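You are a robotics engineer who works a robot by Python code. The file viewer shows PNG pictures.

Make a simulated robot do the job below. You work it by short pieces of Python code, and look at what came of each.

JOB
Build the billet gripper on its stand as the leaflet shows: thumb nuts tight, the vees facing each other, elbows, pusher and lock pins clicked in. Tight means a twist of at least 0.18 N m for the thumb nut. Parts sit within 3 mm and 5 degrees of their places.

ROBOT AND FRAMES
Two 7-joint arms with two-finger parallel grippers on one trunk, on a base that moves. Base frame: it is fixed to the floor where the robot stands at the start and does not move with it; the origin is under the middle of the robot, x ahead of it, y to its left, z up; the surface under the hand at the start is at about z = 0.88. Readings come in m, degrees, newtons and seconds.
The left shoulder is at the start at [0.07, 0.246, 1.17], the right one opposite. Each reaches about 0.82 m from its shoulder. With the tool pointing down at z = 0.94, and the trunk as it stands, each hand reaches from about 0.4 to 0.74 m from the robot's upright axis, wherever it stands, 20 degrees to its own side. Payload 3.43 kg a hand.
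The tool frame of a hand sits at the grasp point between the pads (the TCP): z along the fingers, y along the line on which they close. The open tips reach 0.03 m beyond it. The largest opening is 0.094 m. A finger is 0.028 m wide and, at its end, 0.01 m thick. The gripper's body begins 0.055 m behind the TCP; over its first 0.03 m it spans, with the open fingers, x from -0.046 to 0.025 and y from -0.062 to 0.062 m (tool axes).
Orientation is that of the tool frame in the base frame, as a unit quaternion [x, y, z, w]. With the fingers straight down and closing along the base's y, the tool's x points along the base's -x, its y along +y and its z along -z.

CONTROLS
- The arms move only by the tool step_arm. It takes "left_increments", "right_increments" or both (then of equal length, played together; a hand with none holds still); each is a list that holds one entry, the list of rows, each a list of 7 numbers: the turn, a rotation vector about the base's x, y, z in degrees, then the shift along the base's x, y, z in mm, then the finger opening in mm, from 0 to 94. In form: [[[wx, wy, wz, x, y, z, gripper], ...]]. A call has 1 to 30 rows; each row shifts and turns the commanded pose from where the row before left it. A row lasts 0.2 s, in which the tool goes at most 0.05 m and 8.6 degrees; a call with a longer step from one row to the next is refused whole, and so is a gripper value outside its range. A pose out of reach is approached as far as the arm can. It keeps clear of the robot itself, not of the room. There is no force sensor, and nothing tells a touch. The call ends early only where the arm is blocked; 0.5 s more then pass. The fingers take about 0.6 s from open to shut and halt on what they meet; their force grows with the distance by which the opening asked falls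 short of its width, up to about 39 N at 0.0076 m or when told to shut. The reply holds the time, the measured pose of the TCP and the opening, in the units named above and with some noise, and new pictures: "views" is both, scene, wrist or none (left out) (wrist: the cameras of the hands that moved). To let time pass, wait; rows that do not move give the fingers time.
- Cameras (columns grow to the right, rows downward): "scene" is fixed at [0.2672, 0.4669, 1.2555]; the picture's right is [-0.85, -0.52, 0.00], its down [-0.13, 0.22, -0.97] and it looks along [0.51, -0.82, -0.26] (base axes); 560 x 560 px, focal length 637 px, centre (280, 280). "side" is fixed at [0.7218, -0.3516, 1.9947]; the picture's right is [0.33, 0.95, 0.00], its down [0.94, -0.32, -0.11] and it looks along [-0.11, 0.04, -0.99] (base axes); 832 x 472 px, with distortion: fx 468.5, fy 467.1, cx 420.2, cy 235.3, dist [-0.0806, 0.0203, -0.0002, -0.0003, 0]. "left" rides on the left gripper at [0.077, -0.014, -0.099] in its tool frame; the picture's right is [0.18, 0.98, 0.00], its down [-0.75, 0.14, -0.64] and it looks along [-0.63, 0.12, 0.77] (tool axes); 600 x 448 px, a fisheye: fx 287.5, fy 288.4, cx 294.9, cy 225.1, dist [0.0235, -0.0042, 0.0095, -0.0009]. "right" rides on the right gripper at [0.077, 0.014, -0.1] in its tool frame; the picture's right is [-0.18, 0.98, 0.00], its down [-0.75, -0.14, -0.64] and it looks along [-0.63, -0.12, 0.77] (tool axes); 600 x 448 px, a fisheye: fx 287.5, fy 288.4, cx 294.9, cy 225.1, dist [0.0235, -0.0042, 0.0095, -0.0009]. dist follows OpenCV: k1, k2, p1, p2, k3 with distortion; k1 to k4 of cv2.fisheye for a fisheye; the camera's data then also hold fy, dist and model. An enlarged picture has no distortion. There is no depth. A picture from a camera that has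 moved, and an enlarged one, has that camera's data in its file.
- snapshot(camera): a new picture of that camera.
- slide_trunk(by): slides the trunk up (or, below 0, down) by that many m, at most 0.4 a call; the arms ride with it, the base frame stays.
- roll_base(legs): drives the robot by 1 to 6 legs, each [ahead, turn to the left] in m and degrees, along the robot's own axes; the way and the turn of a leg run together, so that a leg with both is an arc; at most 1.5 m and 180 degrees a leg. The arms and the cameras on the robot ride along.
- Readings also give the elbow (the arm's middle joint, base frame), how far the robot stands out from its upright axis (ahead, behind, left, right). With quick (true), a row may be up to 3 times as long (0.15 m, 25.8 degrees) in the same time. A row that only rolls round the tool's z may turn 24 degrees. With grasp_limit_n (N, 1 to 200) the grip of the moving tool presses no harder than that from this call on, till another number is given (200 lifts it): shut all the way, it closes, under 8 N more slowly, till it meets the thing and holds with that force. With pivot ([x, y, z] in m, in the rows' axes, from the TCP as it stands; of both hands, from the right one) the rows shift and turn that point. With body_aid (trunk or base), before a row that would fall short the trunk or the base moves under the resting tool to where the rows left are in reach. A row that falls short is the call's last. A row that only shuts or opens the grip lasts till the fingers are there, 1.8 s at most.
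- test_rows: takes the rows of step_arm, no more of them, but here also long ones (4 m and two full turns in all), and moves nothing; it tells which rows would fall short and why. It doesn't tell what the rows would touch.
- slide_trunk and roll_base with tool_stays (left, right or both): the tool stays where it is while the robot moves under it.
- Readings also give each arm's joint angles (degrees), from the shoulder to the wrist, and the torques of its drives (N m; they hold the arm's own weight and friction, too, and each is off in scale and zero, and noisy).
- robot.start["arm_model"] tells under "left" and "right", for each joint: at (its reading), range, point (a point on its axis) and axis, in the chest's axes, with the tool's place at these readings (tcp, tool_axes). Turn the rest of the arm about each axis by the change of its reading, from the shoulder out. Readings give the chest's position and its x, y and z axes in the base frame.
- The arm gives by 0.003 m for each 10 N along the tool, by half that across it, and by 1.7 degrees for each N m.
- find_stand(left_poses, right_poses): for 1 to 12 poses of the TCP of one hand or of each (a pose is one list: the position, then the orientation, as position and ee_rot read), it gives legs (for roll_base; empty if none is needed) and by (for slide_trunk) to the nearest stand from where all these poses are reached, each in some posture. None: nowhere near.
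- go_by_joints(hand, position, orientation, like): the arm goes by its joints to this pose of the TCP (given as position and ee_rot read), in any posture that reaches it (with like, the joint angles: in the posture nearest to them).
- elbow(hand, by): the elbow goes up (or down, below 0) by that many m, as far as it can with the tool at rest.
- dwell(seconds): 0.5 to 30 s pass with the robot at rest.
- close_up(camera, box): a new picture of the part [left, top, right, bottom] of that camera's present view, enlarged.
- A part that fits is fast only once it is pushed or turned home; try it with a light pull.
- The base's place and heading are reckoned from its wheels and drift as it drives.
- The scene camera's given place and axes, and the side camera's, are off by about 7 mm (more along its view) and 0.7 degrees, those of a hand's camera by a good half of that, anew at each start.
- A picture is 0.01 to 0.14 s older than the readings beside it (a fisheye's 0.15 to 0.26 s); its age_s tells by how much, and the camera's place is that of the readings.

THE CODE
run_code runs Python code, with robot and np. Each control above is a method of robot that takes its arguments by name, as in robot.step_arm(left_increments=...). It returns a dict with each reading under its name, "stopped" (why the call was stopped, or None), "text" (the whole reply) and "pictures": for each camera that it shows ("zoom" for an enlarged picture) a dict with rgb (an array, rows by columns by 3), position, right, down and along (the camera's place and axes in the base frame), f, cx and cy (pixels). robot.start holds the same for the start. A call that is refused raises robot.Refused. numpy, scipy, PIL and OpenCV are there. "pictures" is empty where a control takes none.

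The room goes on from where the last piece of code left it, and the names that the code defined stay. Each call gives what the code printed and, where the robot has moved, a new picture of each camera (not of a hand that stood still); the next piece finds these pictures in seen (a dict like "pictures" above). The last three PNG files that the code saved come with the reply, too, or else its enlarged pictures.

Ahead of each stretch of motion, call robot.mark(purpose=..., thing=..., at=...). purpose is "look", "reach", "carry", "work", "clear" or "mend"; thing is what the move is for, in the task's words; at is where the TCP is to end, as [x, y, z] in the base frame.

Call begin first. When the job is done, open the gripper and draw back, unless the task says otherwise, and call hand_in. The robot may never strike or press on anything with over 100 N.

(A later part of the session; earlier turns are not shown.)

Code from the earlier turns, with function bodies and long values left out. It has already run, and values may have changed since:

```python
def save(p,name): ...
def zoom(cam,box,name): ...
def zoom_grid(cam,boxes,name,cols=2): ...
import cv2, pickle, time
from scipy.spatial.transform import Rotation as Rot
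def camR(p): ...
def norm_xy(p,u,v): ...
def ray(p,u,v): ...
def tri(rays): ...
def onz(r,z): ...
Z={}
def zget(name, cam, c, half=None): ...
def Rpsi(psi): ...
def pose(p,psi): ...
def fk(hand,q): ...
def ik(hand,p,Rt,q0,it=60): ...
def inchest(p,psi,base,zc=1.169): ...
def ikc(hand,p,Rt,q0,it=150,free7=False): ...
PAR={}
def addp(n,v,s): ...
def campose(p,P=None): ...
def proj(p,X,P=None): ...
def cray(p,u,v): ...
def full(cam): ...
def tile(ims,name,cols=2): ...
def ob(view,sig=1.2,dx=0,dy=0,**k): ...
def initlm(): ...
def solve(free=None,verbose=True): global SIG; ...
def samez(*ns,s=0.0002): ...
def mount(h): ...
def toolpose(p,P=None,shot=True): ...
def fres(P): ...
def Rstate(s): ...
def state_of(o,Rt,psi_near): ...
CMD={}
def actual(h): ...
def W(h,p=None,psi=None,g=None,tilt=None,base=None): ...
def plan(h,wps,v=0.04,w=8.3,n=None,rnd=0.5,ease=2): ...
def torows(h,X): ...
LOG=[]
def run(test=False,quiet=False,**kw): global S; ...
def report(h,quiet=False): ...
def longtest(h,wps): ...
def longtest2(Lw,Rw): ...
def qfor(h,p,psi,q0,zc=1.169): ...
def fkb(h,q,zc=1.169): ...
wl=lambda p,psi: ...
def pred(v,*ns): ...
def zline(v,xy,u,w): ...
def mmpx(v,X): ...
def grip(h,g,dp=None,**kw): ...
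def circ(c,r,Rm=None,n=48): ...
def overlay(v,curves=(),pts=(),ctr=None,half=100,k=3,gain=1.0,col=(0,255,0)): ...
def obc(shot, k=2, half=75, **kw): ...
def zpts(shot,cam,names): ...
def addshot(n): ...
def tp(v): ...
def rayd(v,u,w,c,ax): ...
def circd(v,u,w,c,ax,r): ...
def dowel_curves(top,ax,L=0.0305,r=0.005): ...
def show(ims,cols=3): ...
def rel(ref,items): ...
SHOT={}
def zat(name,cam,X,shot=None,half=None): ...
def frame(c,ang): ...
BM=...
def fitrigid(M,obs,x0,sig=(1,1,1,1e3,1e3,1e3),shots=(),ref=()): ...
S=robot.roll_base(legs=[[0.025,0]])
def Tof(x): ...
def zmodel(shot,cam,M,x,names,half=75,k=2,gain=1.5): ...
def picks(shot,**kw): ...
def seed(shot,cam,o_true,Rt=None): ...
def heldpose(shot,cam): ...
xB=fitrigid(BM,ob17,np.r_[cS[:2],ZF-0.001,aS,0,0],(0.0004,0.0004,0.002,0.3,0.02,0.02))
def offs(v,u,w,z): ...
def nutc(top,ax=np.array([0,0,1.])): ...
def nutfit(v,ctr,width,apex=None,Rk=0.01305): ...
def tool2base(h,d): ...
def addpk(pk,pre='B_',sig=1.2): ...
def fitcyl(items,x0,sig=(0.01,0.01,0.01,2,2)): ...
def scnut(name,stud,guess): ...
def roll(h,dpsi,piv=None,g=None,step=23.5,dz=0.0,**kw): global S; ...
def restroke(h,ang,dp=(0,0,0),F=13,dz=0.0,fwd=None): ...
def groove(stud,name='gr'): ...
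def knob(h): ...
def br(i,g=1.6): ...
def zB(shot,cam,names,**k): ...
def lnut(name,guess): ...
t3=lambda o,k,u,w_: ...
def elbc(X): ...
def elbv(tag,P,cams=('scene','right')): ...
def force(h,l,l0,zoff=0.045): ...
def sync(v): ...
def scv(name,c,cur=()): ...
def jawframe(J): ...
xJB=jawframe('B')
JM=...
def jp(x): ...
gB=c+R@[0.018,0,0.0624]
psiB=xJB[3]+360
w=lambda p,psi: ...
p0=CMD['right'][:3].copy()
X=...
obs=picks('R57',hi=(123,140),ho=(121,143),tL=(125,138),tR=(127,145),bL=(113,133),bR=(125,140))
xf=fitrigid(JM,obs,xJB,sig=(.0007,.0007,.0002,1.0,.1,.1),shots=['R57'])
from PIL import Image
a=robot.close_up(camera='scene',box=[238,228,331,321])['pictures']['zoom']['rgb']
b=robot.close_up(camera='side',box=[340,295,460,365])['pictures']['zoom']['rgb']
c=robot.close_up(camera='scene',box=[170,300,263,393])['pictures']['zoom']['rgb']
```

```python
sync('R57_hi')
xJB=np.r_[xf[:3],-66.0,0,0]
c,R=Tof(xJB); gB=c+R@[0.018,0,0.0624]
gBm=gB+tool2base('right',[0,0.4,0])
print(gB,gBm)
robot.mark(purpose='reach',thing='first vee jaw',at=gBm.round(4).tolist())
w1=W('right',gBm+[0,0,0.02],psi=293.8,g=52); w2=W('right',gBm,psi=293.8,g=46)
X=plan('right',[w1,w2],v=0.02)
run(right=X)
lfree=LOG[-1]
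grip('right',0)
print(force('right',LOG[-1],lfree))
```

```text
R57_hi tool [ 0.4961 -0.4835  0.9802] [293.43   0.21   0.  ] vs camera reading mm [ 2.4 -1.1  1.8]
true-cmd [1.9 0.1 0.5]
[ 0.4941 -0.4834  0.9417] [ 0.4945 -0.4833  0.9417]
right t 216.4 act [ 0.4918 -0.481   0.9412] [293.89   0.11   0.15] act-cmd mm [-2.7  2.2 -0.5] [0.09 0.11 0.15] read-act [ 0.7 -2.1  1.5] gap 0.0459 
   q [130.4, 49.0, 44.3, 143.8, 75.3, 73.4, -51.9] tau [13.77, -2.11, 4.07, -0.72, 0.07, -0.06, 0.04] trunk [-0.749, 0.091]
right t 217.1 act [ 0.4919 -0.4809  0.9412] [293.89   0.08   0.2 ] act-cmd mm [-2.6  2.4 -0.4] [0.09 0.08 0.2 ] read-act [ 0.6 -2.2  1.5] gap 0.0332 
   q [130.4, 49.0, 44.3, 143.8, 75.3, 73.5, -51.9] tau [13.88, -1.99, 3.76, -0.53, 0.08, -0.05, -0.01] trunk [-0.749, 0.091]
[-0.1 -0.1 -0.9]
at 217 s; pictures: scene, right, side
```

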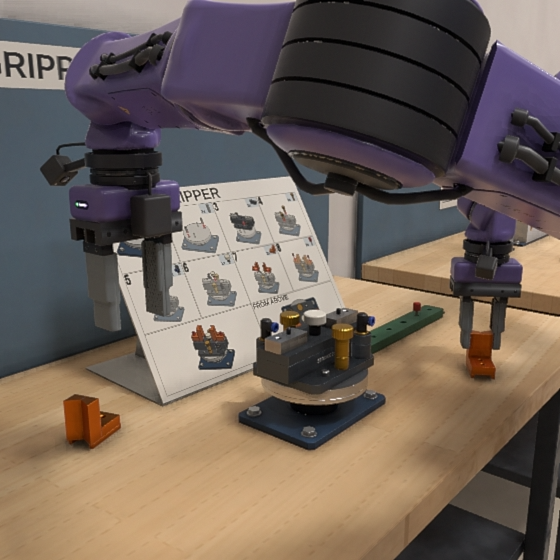

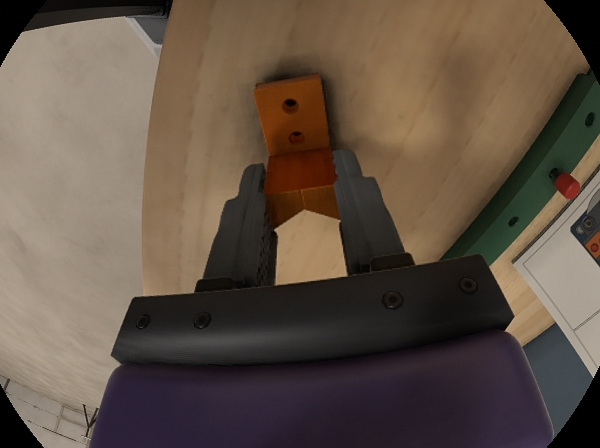

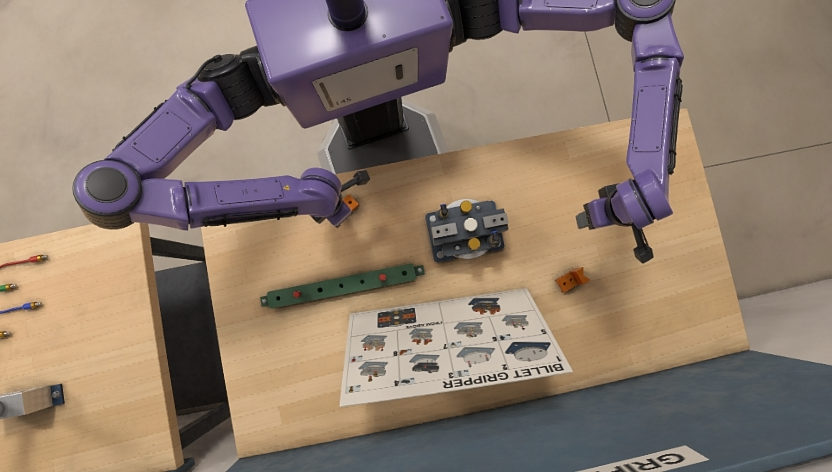

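```python
seed('R58','right',CMD['right'][:3])
ims=zmodel('R58','right',JM,xJB,['hi','ho','tL','tR','bL','bR'],half=100,k=1.5)
show(ims)
p=robot.close_up(camera='right',box=[225,65,385,235])['pictures']['zoom']; p['cam']='right'; p['shot']='R58'; p.update(SHOT['R58']); Z['R58_all']=p
print(p['rgb'].shape)
c,R=Tof(xJB)
def jawcurves(x):
    c,R=Tof(x); T=lambda P:(np.array(P)/1000)@R.T+c
    return [T([[8.2,17,55.6],[8.2,-17,55.6],[28.2,-17,55.6],[18.2,0,55.6],[28.2,17,55.6],[8.2,17,55.6]]),T([[8.2,17,17.7],[-28,17,17.7],[-28,-17,17.7],[8.2,-17,17.7],[8.2,17,17.7]]),circ(c+R@JM['hi'],0.004,R),circ(c+R@JM['ho'],0.004,R)]
Image.fromarray(overlay('R58_all',jawcurves(xJB),k=2,gain=1.4)).save('a1.png')
```

```text
(600, 600, 3)
at 217 s; pictures: v069.png, a1.png
```

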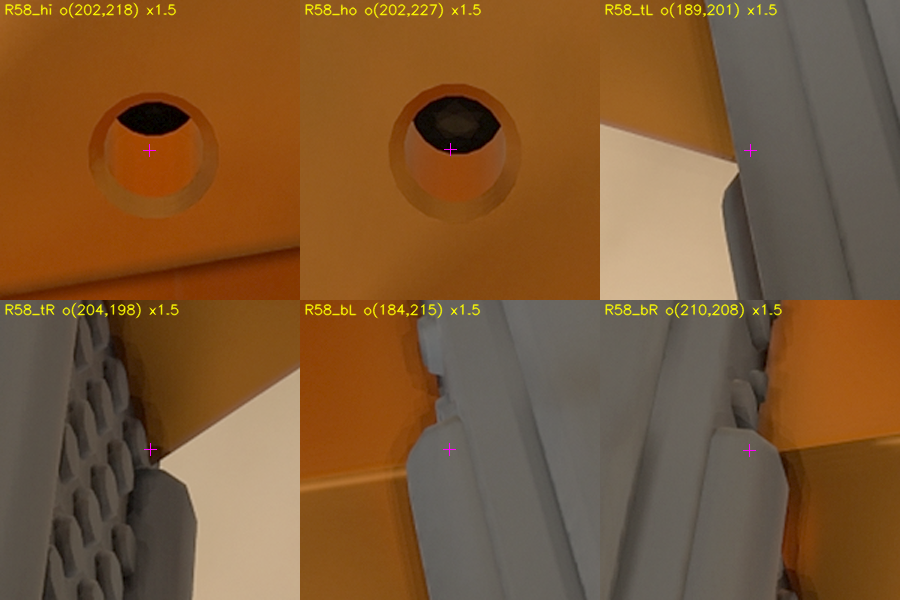

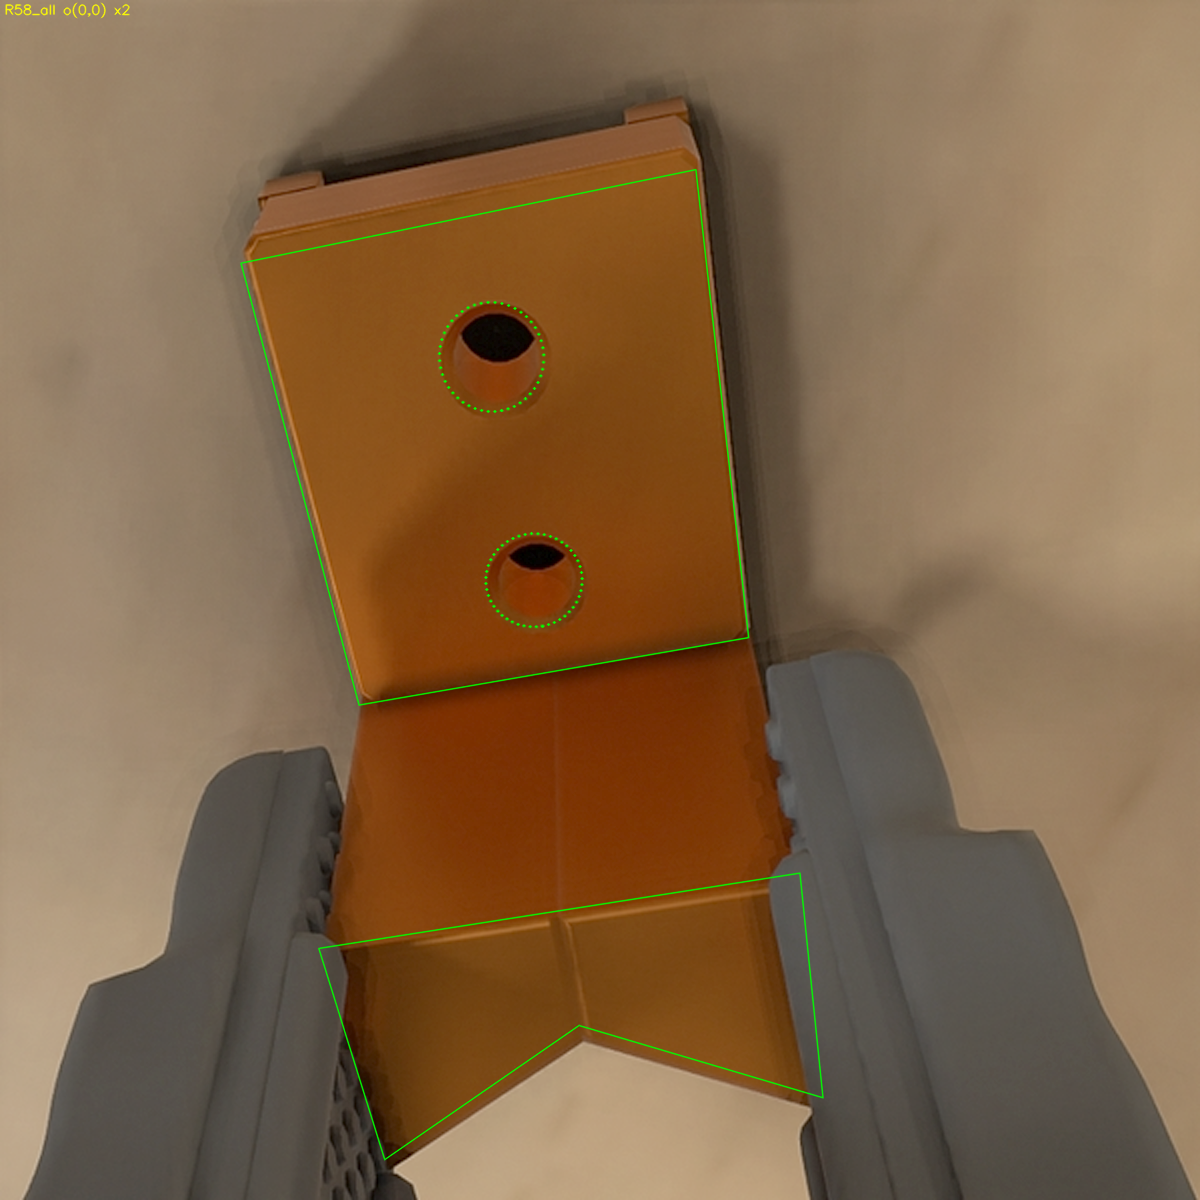

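```python
JM['bc']=np.array([0.0082,0,0.0556]); JM['apex']=np.array([0.0184,0,0.0556])
obs=picks('R58',hi=(153,155),ho=(155,151))+[('R58_all','bc',563/2,914/2),('R58_all','apex',585/2,1040/2)]
xh=fitrigid(JM,obs,xJB,sig=(.002,.002,.0005,0.5,.5,.5))
o,Rt=toolpose(Z['R58_hi']); c,R=Tof(xh)
INH=(Rt.T@(c-o),Rt.T@R); print(INH[0]*1000, INH[1].round(4)); tp('R58_hi')
for k in ['B_cpL','B_cpR','B_chL','B_chR','B_bctr']: print(k,PAR[k])
print({k:(v*1000).round(1).tolist() for k,v in BM.items()})
def tcp_for(c,yaw):
    R=Rot.from_euler('z',yaw,degrees=True).as_matrix(); Rt=R@INH[1].T; o=np.array(c)-Rt@INH[0]
    return state_of(o,Rt,yaw)
seatL=np.r_[PAR['B_cpL'][:2],0.9934]; seatR=np.r_[PAR['B_cpR'][:2],0.9934]
sL=tcp_for(seatL,262.0); print(sL)
```

```text
fit [ 0.4869 -0.4669  0.8801] [-66.21  -0.12   0.32] +- [0.1 0.2 0.5] [0.3  0.33 0.25]
 res [0.3, -0.4, -0.1, 0.7, -0.5, 1.2, 0.2, -3.4]
[17.8638 -0.1167 61.6614] [[-1.     -0.0017  0.0024]
 [-0.0017  1.      0.0032]
 [-0.0024  0.0032 -1.    ]]
R58_hi tool [ 0.4945 -0.4833  0.9417] [293.89   0.08   0.2 ] vs camera reading mm [ 2.6 -2.4  0.4]
B_cpL [ 0.6401 -0.1635  1.0064]
B_cpR [ 0.6253 -0.2664  1.0062]
B_chL [ 0.6422 -0.1454  0.9992]
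B_chR [ 0.6231 -0.2842  0.9994]
B_bctr [ 0.6325 -0.2148  0.9852]
{'bctr': [0.0, 0.0, 47.0], 'bshN': [0.0, 41.0, 13.0], 'bshF': [0.0, -41.0, 13.0], 'bdhN': [32.0, 40.0, 13.0], 'bdhF': [-32.0, -40.0, 13.0], 'portN': [-48.0, 39.0, 46.7], 'portF': [48.0, -39.0, 46.7], 'chL': [70.0, 0.0, 61.3], 'chR': [-70.0, 0.0, 61.3], 'cpL': [52.0, 0.0, 68.0], 'cpR': [-52.0, 0.0, 68.0], 'bdhN_top': [32.0, 40.0, 18.8], 'bdhF_top': [-32.0, -40.0, 18.8]}
[  0.6375  -0.1813   1.055  262.0984   0.1084  -0.2019]
at 217 s; pictures: none, as the robot has not moved
```

```python
hov=np.array([sL[0],sL[1],1.069])
wps=[W('right',CMD['right'][:3]+[0.002,0.002,0.04]),W('right',[0.55,-0.38,1.105],psi=280),W('right',[hov[0],hov[1],1.105],psi=262.0),W('right',hov,psi=262.0)]
X=plan('right',wps,v=0.035,rnd=0.7)
print(len(X)); print(X[:,:4].round(3))
r=robot.test_rows(right_increments=[torows('right',X)])['text']; print(r)
```

```text
16
[[  0.495  -0.483   0.953 293.8  ]
 [  0.497  -0.481   0.974 293.664]
 [  0.505  -0.466   1.001 291.682]
 [  0.515  -0.446   1.025 288.979]
 [  0.526  -0.426   1.049 286.275]
 [  0.536  -0.406   1.073 283.572]
 [  0.547  -0.384   1.092 280.862]
 [  0.559  -0.358   1.102 278.143]
 [  0.572  -0.329   1.105 275.413]
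 [  0.586  -0.299   1.105 272.68 ]
 [  0.599  -0.269   1.105 269.947]
 [  0.612  -0.239   1.105 267.214]
 [  0.625  -0.209   1.105 264.482]
 [  0.636  -0.184   1.099 262.222]
 [  0.638  -0.181   1.08  262.   ]
 [  0.638  -0.181   1.069 262.   ]]
every row is in reach
at 217 s; pictures: scene, side
```

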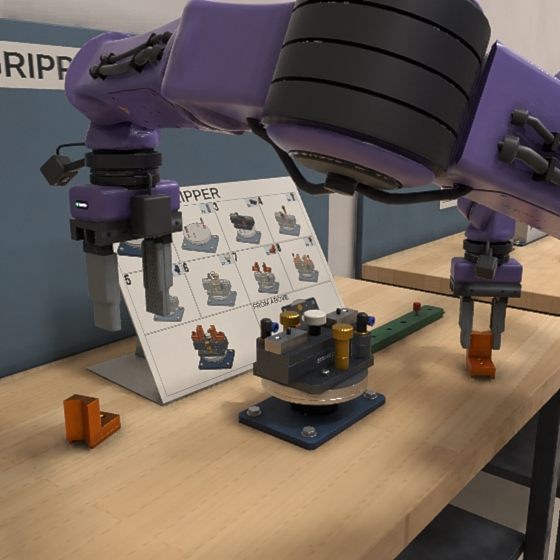

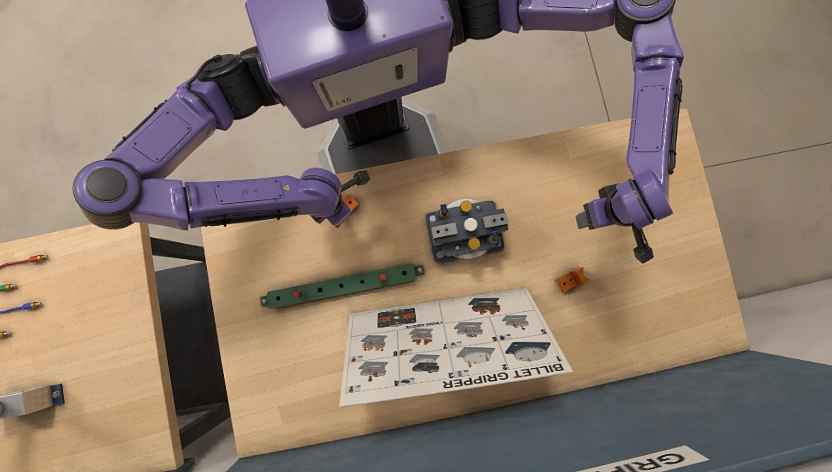

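```python
robot.mark(purpose='carry',thing='first vee jaw',at=[round(sL[0],4),round(sL[1],4),1.055])
run(right=X)
lfree=LOG[-1]
seed('R59','right',CMD['right'][:3])
xh=heldpose('R59','right'); print(xh)
p=robot.close_up(camera='right',box=[200,20,400,220])['pictures']['zoom']; p['cam']='right'; p['shot']='R59'; p.update(SHOT['R59']); Z['R59_all']=p
cB,RB=Tof(xB)
def carrier(sg,z=0.9994):
    T=lambda P:(np.array(P)/1000*[sg,1,1])@RB.T+cB
    return [circ(PAR['B_chL' if sg>0 else 'B_chR'],0.004),circ(PAR['B_cpL' if sg>0 else 'B_cpR'],0.003)]
Image.fromarray(overlay('R59_all',jawcurves(xh)+carrier(1),k=2,gain=1.4)).save('a1.png')
im1=scv('sc59',np.r_[PAR['B_cpL'][:2],1.008],carrier(1))
zat('L37_j','left',np.r_[PAR['B_cpL'][:2],1.008],'L37')
show([im1,overlay('L37_j',carrier(1),ctr=np.r_[PAR['B_cpL'][:2],1.008],half=200,k=1.5,gain=1.4)],2)
```

```text
right t 220.8 act [ 0.6337 -0.1792  1.0693] [262.26  -0.15  -0.34] act-cmd mm [-3.9  2.   0.3] [ 0.26 -0.15 -0.34] read-act [ 0.  -2.9  2.1] gap 0.0331 
   q [122.8, -11.5, 67.8, 69.5, 102.8, 93.3, -40.5] tau [21.51, 4.88, 4.26, -4.66, -0.02, -0.15, 0.06] trunk [-0.749, 0.091]
[  0.6402  -0.1637   1.0073 -97.8407  -0.2621  -0.1353]
at 221 s; pictures: scene, right, side, a1.png, v070.png
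```

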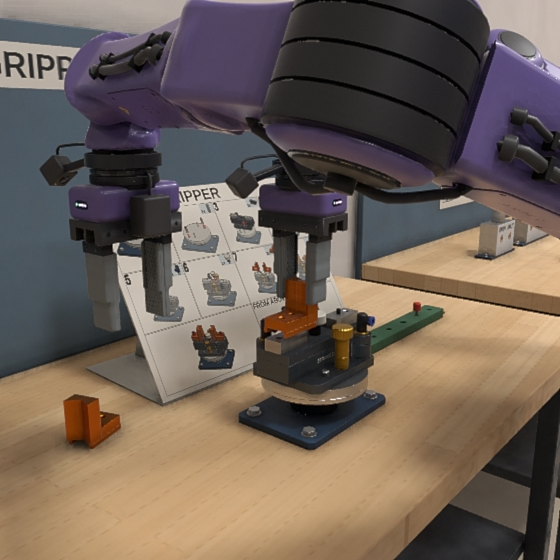

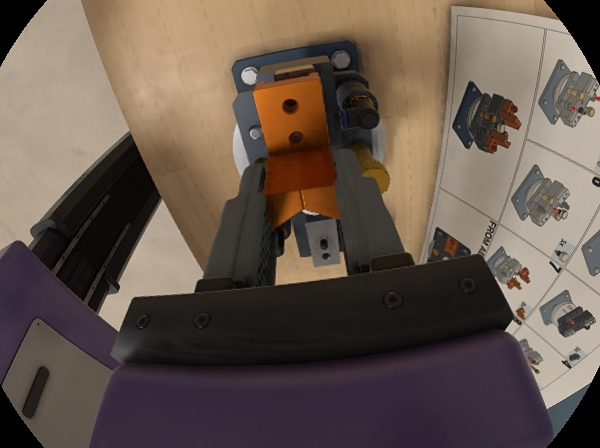

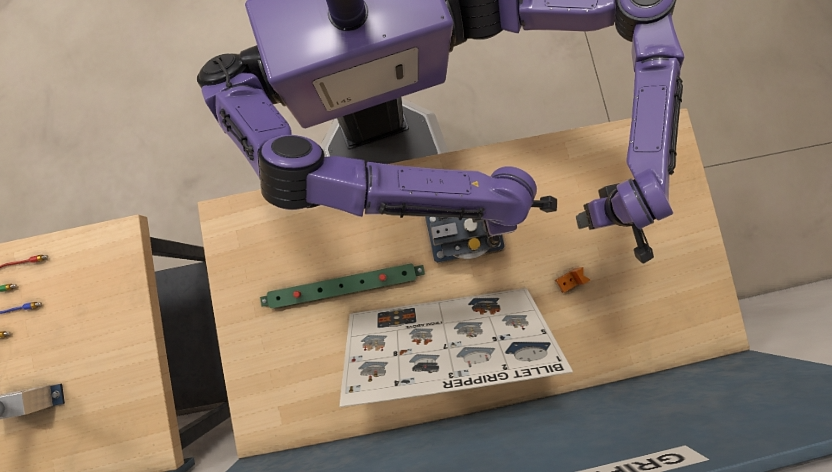

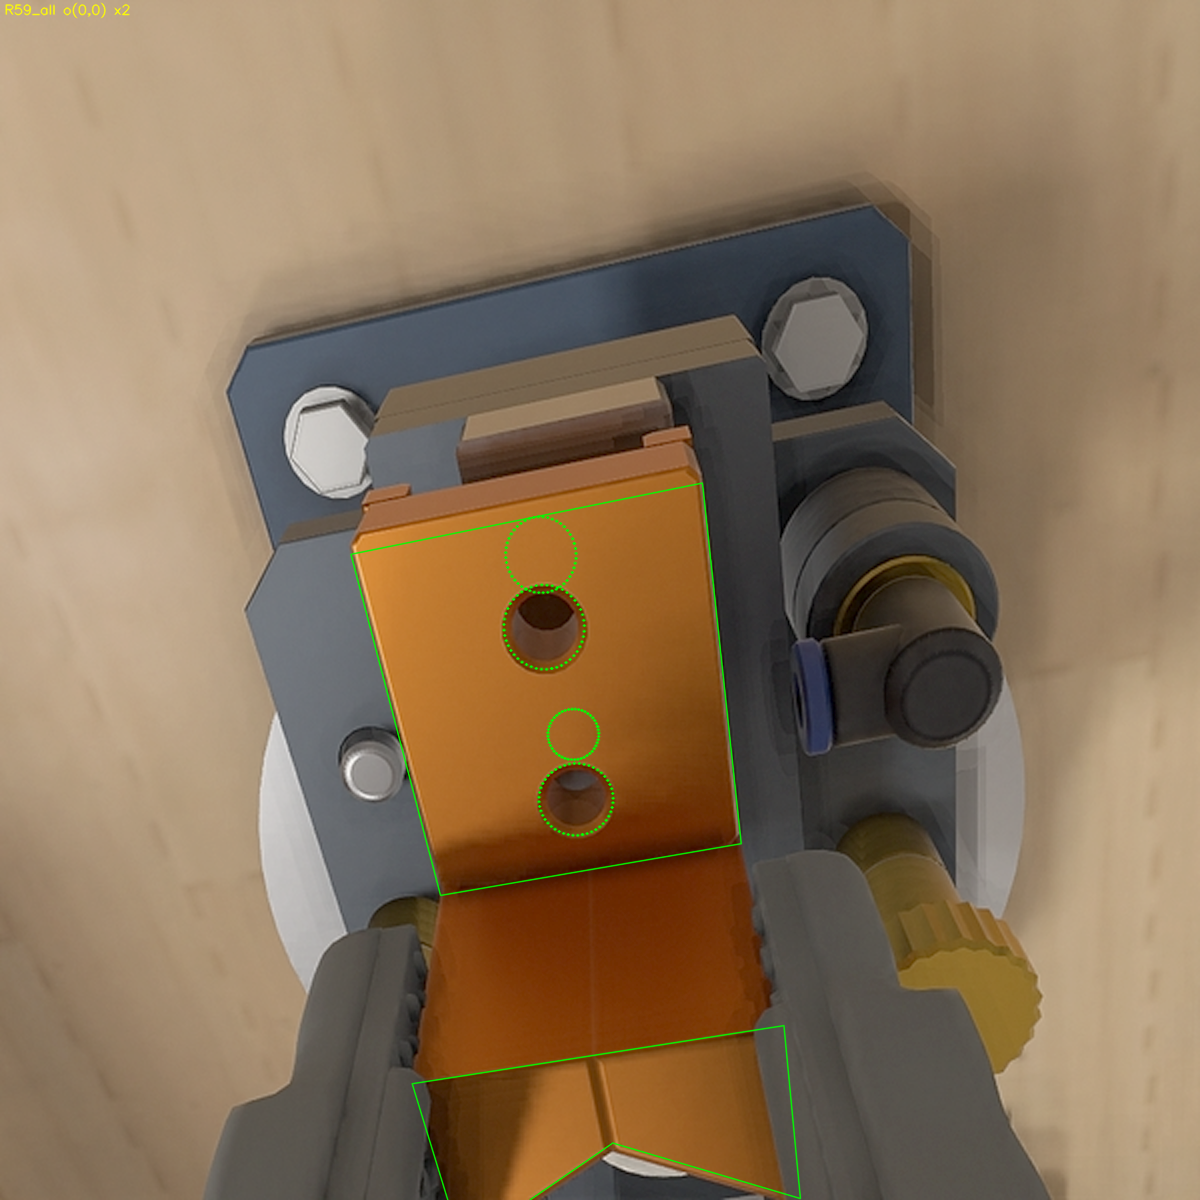

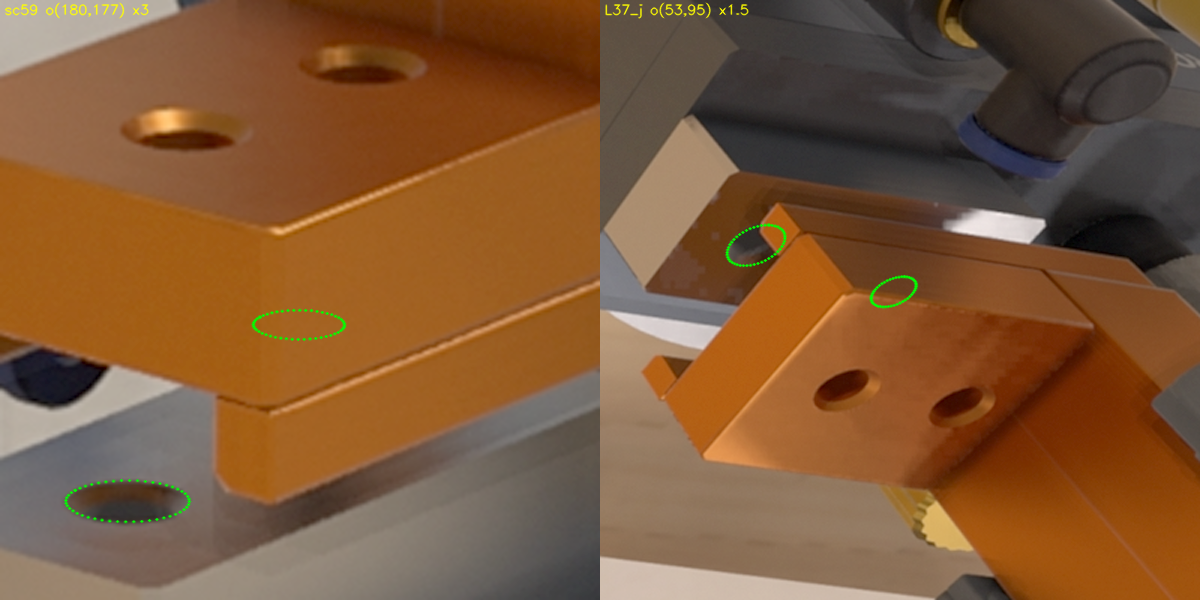

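```python
so=(180,177); lo=(53,95)
for n,sp,lp in [('ho',(187,129),(846-600,389)),('hi',(363,64),(961-600,406))]:
    Xn=rel(PAR['B_chL'],[('sc59',t3(so,3,127,502),t3(so,3,*sp)),('L37_j',None,t3(lo,1.5,*lp))]); print(n,Xn, 'in body',((Xn-cB)@RB*1000).round(2))
show(zB('R59','right',['B_chR','B_cpR','B_bdhN_top','boltNL','boltFL'],half=100,k=1.5))
```

```text
rel mm [-4.  -1.  25.9] miss [0.19 0.19]
ho [ 0.6382 -0.1464  1.025 ] in body [68.59  3.97 86.87]
rel mm [ -6.5 -18.9  25.9] miss [0.21 0.21]
hi [ 0.6356 -0.1643  1.0251] in body [50.54  3.98 86.93]
at 221 s; pictures: v071.png
```

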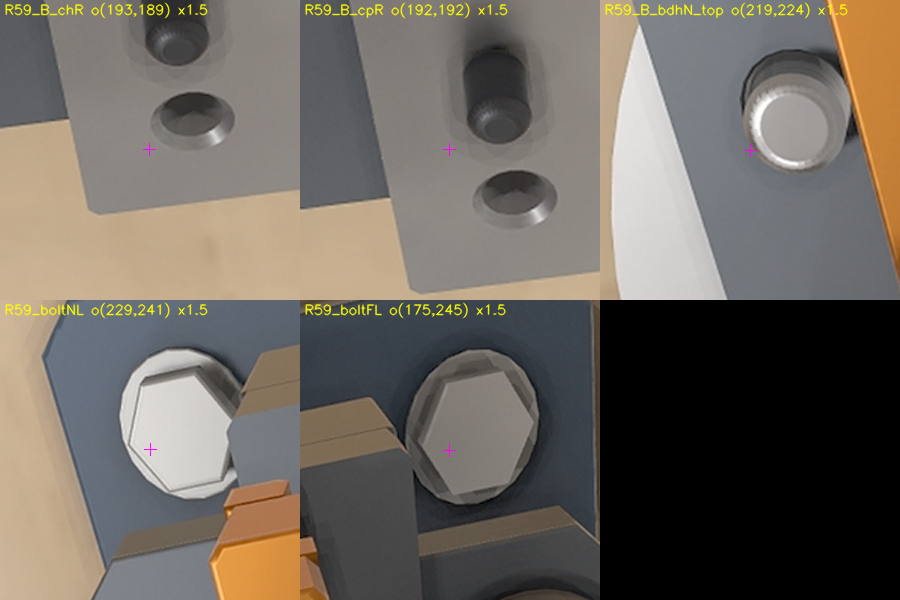

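```python
pk=picks('R59',B_chR=(193,121),B_cpR=(199,124),B_bdhN_top=(195,125),boltNL=(183,134),boltFL=(177,133))
addpk(pk); solve(free=['R59'],verbose=False)
for v,n,u,w in pk: print(n,(proj(Z[v],PAR[n])-[u,w]).round(1))
tp('R59_B_chR'); xh=heldpose('R59','right'); print(xh, 'in body',((xh[:3]-cB)@RB*1000).round(2))
c,R=Tof(xh)
for n in ['hi','ho']: print(n,((c+R@JM[n]-cB)@RB*1000).round(2))
print(((PAR['B_cpL']-cB)@RB*1000).round(2),((PAR['B_chL']-cB)@RB*1000).round(2))
```

```text
B_chR [0.7 1.1]
B_cpR [-1.2 -2. ]
B_bdhN_top [-0.1  1.1]
boltNL [-0.5 -0.5]
boltFL [1.6 0.2]
R59_B_chR tool [ 0.6328 -0.1814  1.071 ] [262.18  -0.18  -0.42] vs camera reading mm [-0.8 -2.2  1.8]
[  0.6356  -0.1639   1.0093 -97.9156  -0.2873  -0.2191] in body [50.93  4.06 71.2 ]
hi [51.01  4.13 88.9 ]
ho [69.01  4.17 88.82]
[51.98 -0.33 68.22] [70.15  0.13 61.01]
at 221 s; pictures: none, as the robot has not moved
```

```python
d=RB@np.array([1.25,-4.1,0])/1000
p0=CMD['right'][:3].copy()
X=plan('right',[W('right',p0+d+[0,0,-0.005],psi=261.9,tilt=[0.1,0.1])],v=0.006,n=2)
run(right=X); lfree=LOG[-1]
def jawview(tag,sg,hand_obs,shot_obs):
    c=np.r_[PAR['B_cpL' if sg>0 else 'B_cpR'][:2],1.008]
    im1=scv('sc'+tag,c+RB@[0.008*sg,0,0.002],carrier(sg))
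    zat(shot_obs+'_'+tag,hand_obs,c,shot_obs)
    return [im1,overlay(shot_obs+'_'+tag,carrier(sg),ctr=c,half=200,k=1.5,gain=1.4)]
show(jawview('60',1,'left','L37'),2)
```

```text
right t 221.5 act [ 0.6398 -0.1788  1.0643] [262.17   0.3    0.14] act-cmd mm [-2.   1.8  0.3] [0.27 0.2  0.04] read-act [-1.3 -2.7  0.2] gap 0.0331 
   q [121.7, -11.8, 67.5, 68.4, 102.8, 93.0, -41.0] tau [21.8, 3.82, 4.18, -5.17, 0.02, -0.2, 0.04] trunk [-0.749, 0.091]
at 222 s; pictures: scene, right, side, v072.png
```

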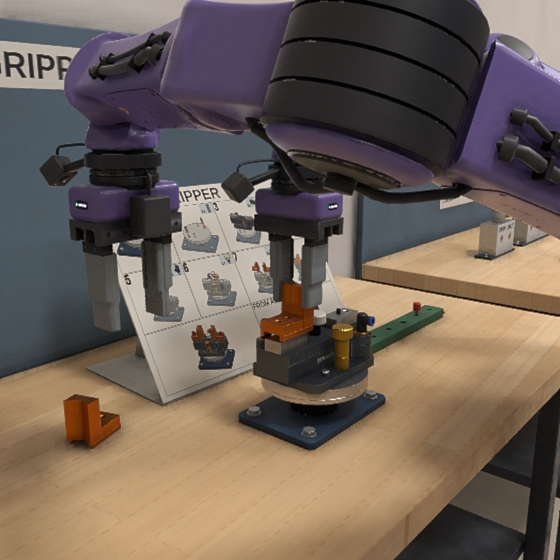

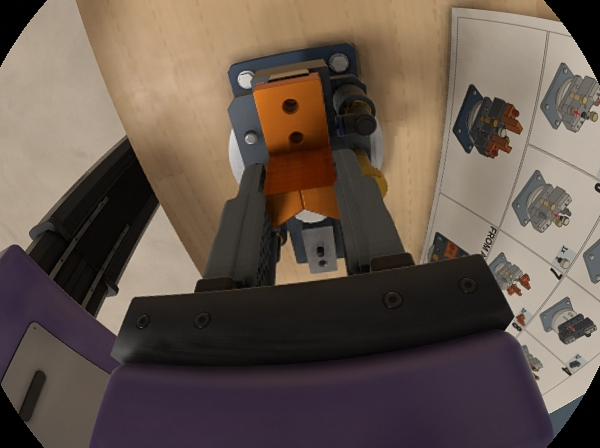

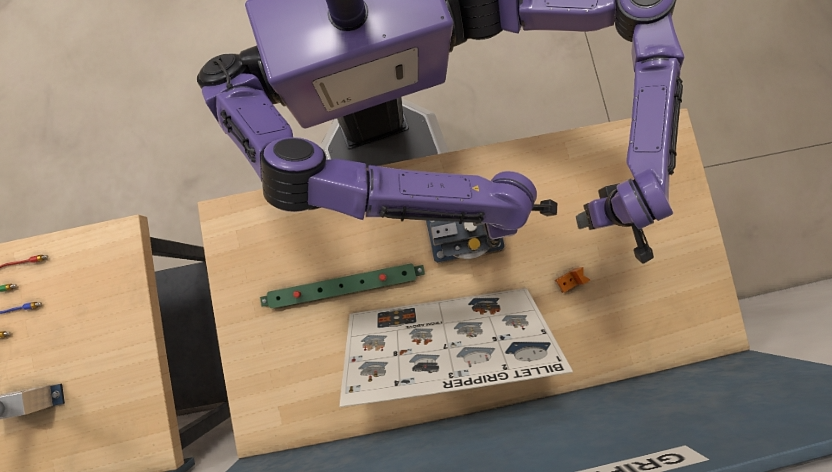

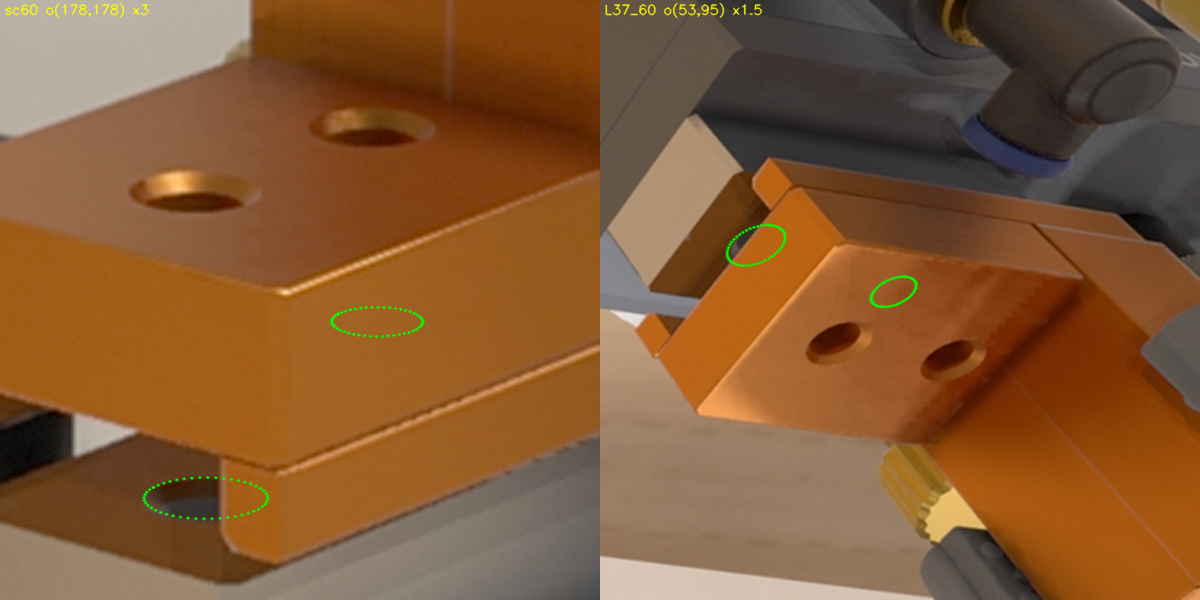

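```python
so=(178,178); lo=(53,95)
for n,sp,lp in [('ho',(196,190),(839-600,343)),('hi',(372,127),(953-600,359))]:
    Xn=rel(PAR['B_chL'],[('sc60',None,t3(so,3,*sp)),('L37_60',None,t3(lo,1.5,*lp))]); print(n,Xn, 'in body',((Xn-cB)@RB*1000).round(2))
seed('R60','right',np.array([0.6328,-0.1814,1.071])+d+[0.001,0,-0.005])
ims=zB('R60','right',['B_chR','B_cpR','B_bdhN_top','boltNL','boltFL'],half=100,k=1.5); show(ims)
p=robot.close_up(camera='right',box=[235,50,345,160])['pictures']['zoom']; p['cam']='right'; p['shot']='R60'; p.update(SHOT['R60']); Z['R60_all']=p
Image.fromarray(overlay('R60_all',k=2,gain=1.4)).save('a1.png')
```

```text
rel mm [ 0.6 -0.1 21.2] miss [0.42 0.42]
ho [ 0.6427 -0.1455  1.0203] in body [70.11 -0.43 82.18]
rel mm [ -1.9 -18.   21. ] miss [0.43 0.43]
hi [ 0.6403 -0.1634  1.0202] in body [52.08 -0.48 82.03]
at 222 s; pictures: v073.png, a1.png
```

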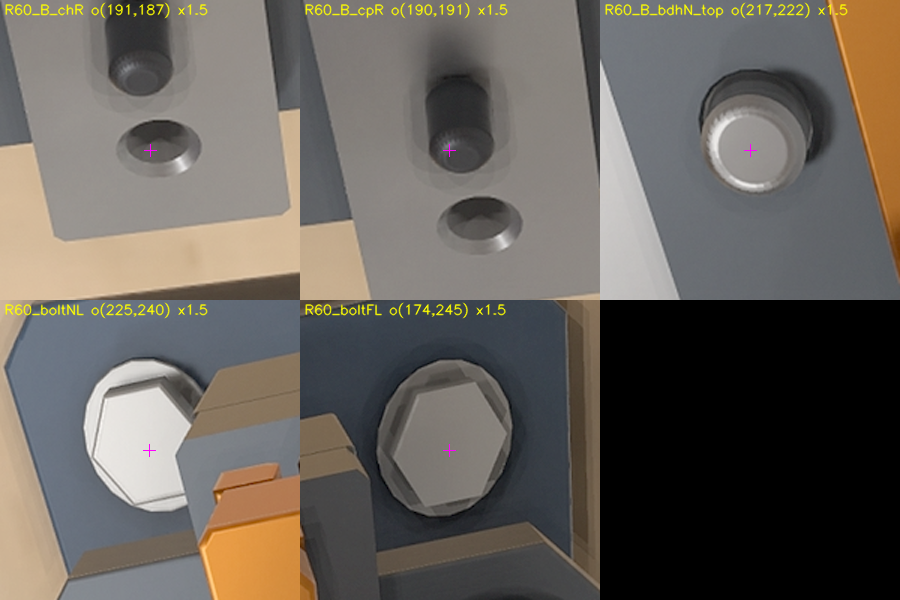

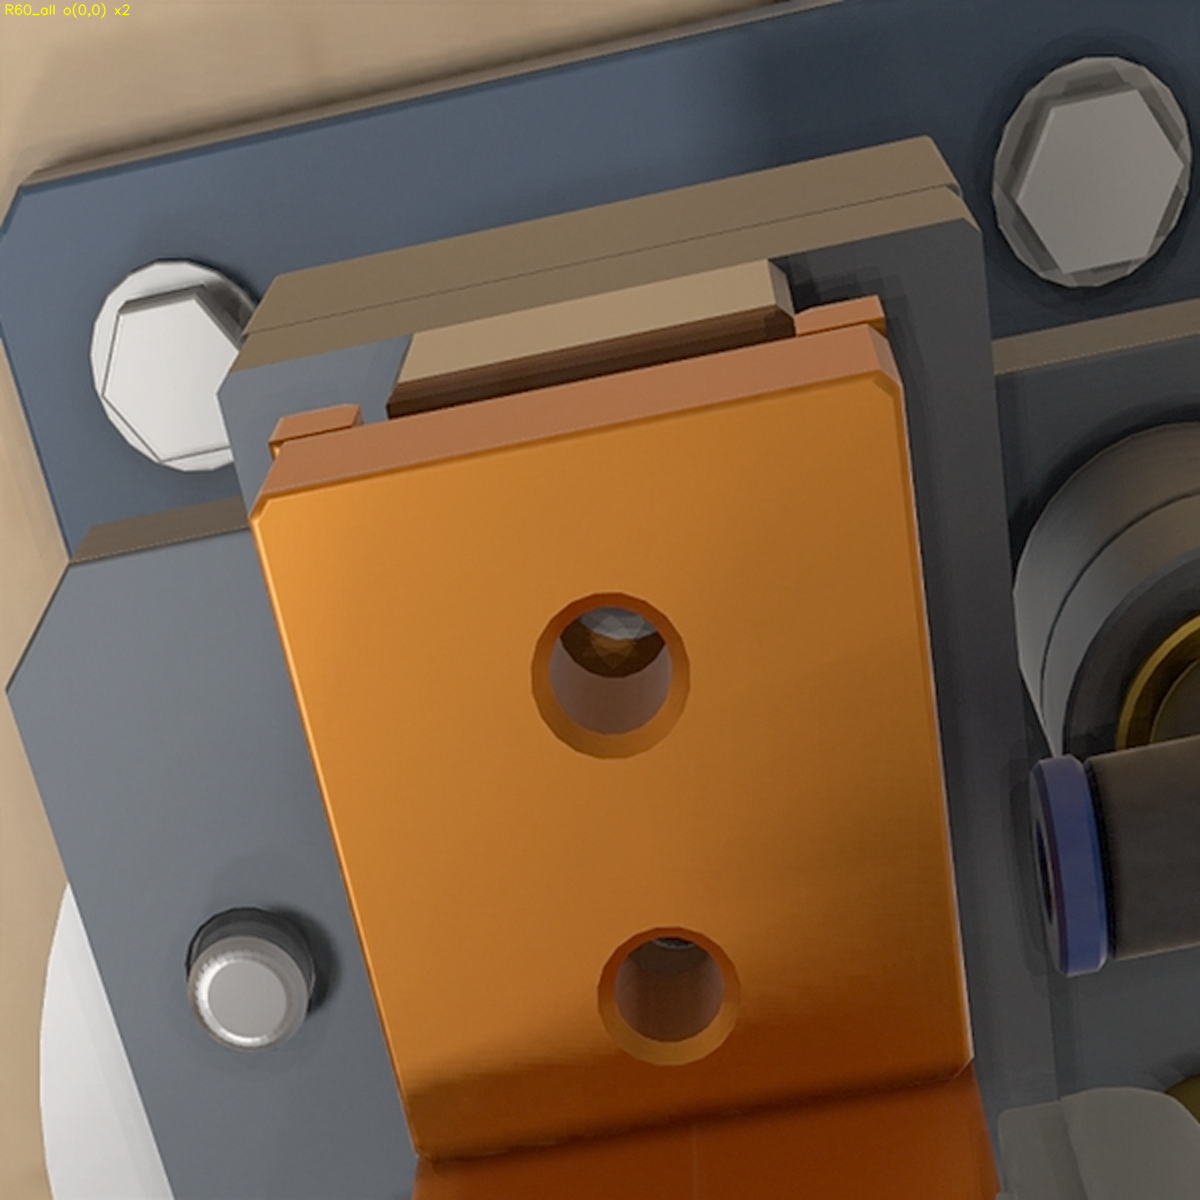

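```python
pk=picks('R60',B_chR=(159,149),B_cpR=(162,153),B_bdhN_top=(150,148),boltNL=(147,145),boltFL=(149,144))
addpk(pk); solve(free=['R60'],verbose=False)
for v,n,u,w in pk: print(n,(proj(Z[v],PAR[n])-[u,w]).round(1))
tp('R60_B_chR'); xh=heldpose('R60','right'); print(xh, 'in body',((xh[:3]-cB)@RB*1000).round(2))
inb=lambda X:((np.array(X)-cB)@RB*1000).round(2)
for n,(u,w),z in [('skidN in',(360,406),1.0025),('skidF in',(796,314),1.0025),('skidN out',(278,421),1.0025),('skidF out',(877,296),1.0025),('carN',(388,408),0.9994),('carF',(794,312),0.9994),('carN corner',(399,384),0.9994),('carF corner',(778,305),0.9994),('carN low',(413,335),0.9852),('carF low',(768,260),0.9852),('ho',(610,675),1.0203),('hi',(670,995),1.0203)]:
    print(n,inb(onz(cray(Z['R60_all'],u/2,w/2),z)))
Image.fromarray(overlay('R60_all',ctr=(290,175),half=170,k=3.5,gain=1.6)).save('a1.png')
```

```text
B_chR [0.3 1.3]
B_cpR [-2.1 -1.2]
B_bdhN_top [0.7 0.2]
boltNL [-0.1  0.7]
boltFL [ 1.1 -0.8]
R60_B_chR tool [ 0.6372 -0.1812  1.065 ] [261.97   0.19  -0.04] vs camera reading mm [-2.6 -2.4  0.7]
[  0.6396  -0.1633   1.0034 -98.1281   0.0861   0.1644] in body [52.04  0.14 65.2 ]
skidN in [81.47 12.48 64.35]
skidF in [ 81.5  -12.46  64.35]
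skidN out [81.58 17.25 64.35]
skidF out [ 81.55 -16.99  64.35]
carN [80.52 11.35 61.25]
carF [ 81.07 -12.41  61.25]
carN corner [81.61 10.42 61.25]
carF corner [ 81.58 -11.58  61.25]
carN low [81.59 10.66 47.05]
carF low [ 81.57 -11.49  47.05]
ho [69.66  0.13 82.15]
hi [51.62  0.12 82.15]
at 222 s; pictures: a1.png
```

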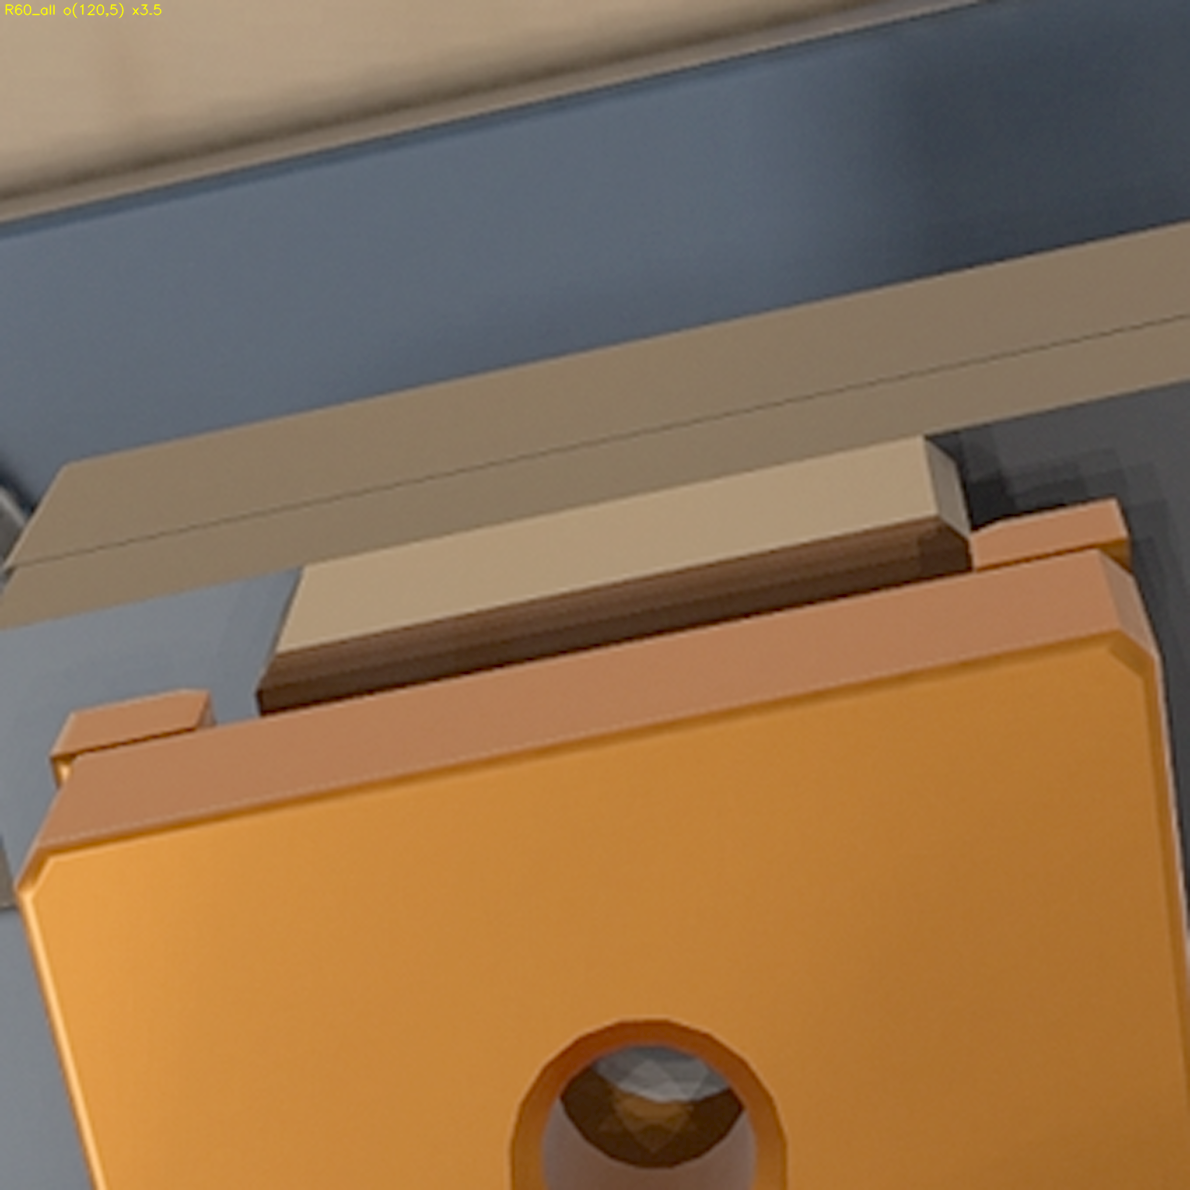

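```python
d=RB@np.array([0.1,-0.4,0])/1000
p0=CMD['right'][:3].copy()
X=np.array([W('right',p0+d+[0,0,-z]) for z in (0.002,0.005,0.008,0.011)])
run(right=X); print(force('right',LOG[-1],lfree))
show(jawview('61',1,'left','L37'),2)
```

```text
right t 222.7 act [ 0.6388 -0.1798  1.0545] [262.24   0.42   0.06] act-cmd mm [-3.4  0.7  1.5] [ 0.34  0.32 -0.04] read-act [-0.4 -0.9  1.2] gap 0.0331 
   q [120.7, -11.8, 67.1, 68.6, 102.5, 92.0, -40.5] tau [19.23, 3.9, 3.05, -4.12, -0.29, -0.34, -0.01] trunk [-0.749, 0.091]
[ 1.2 -0.3 -4.6]
at 223 s; pictures: scene, right, side, v074.png
```

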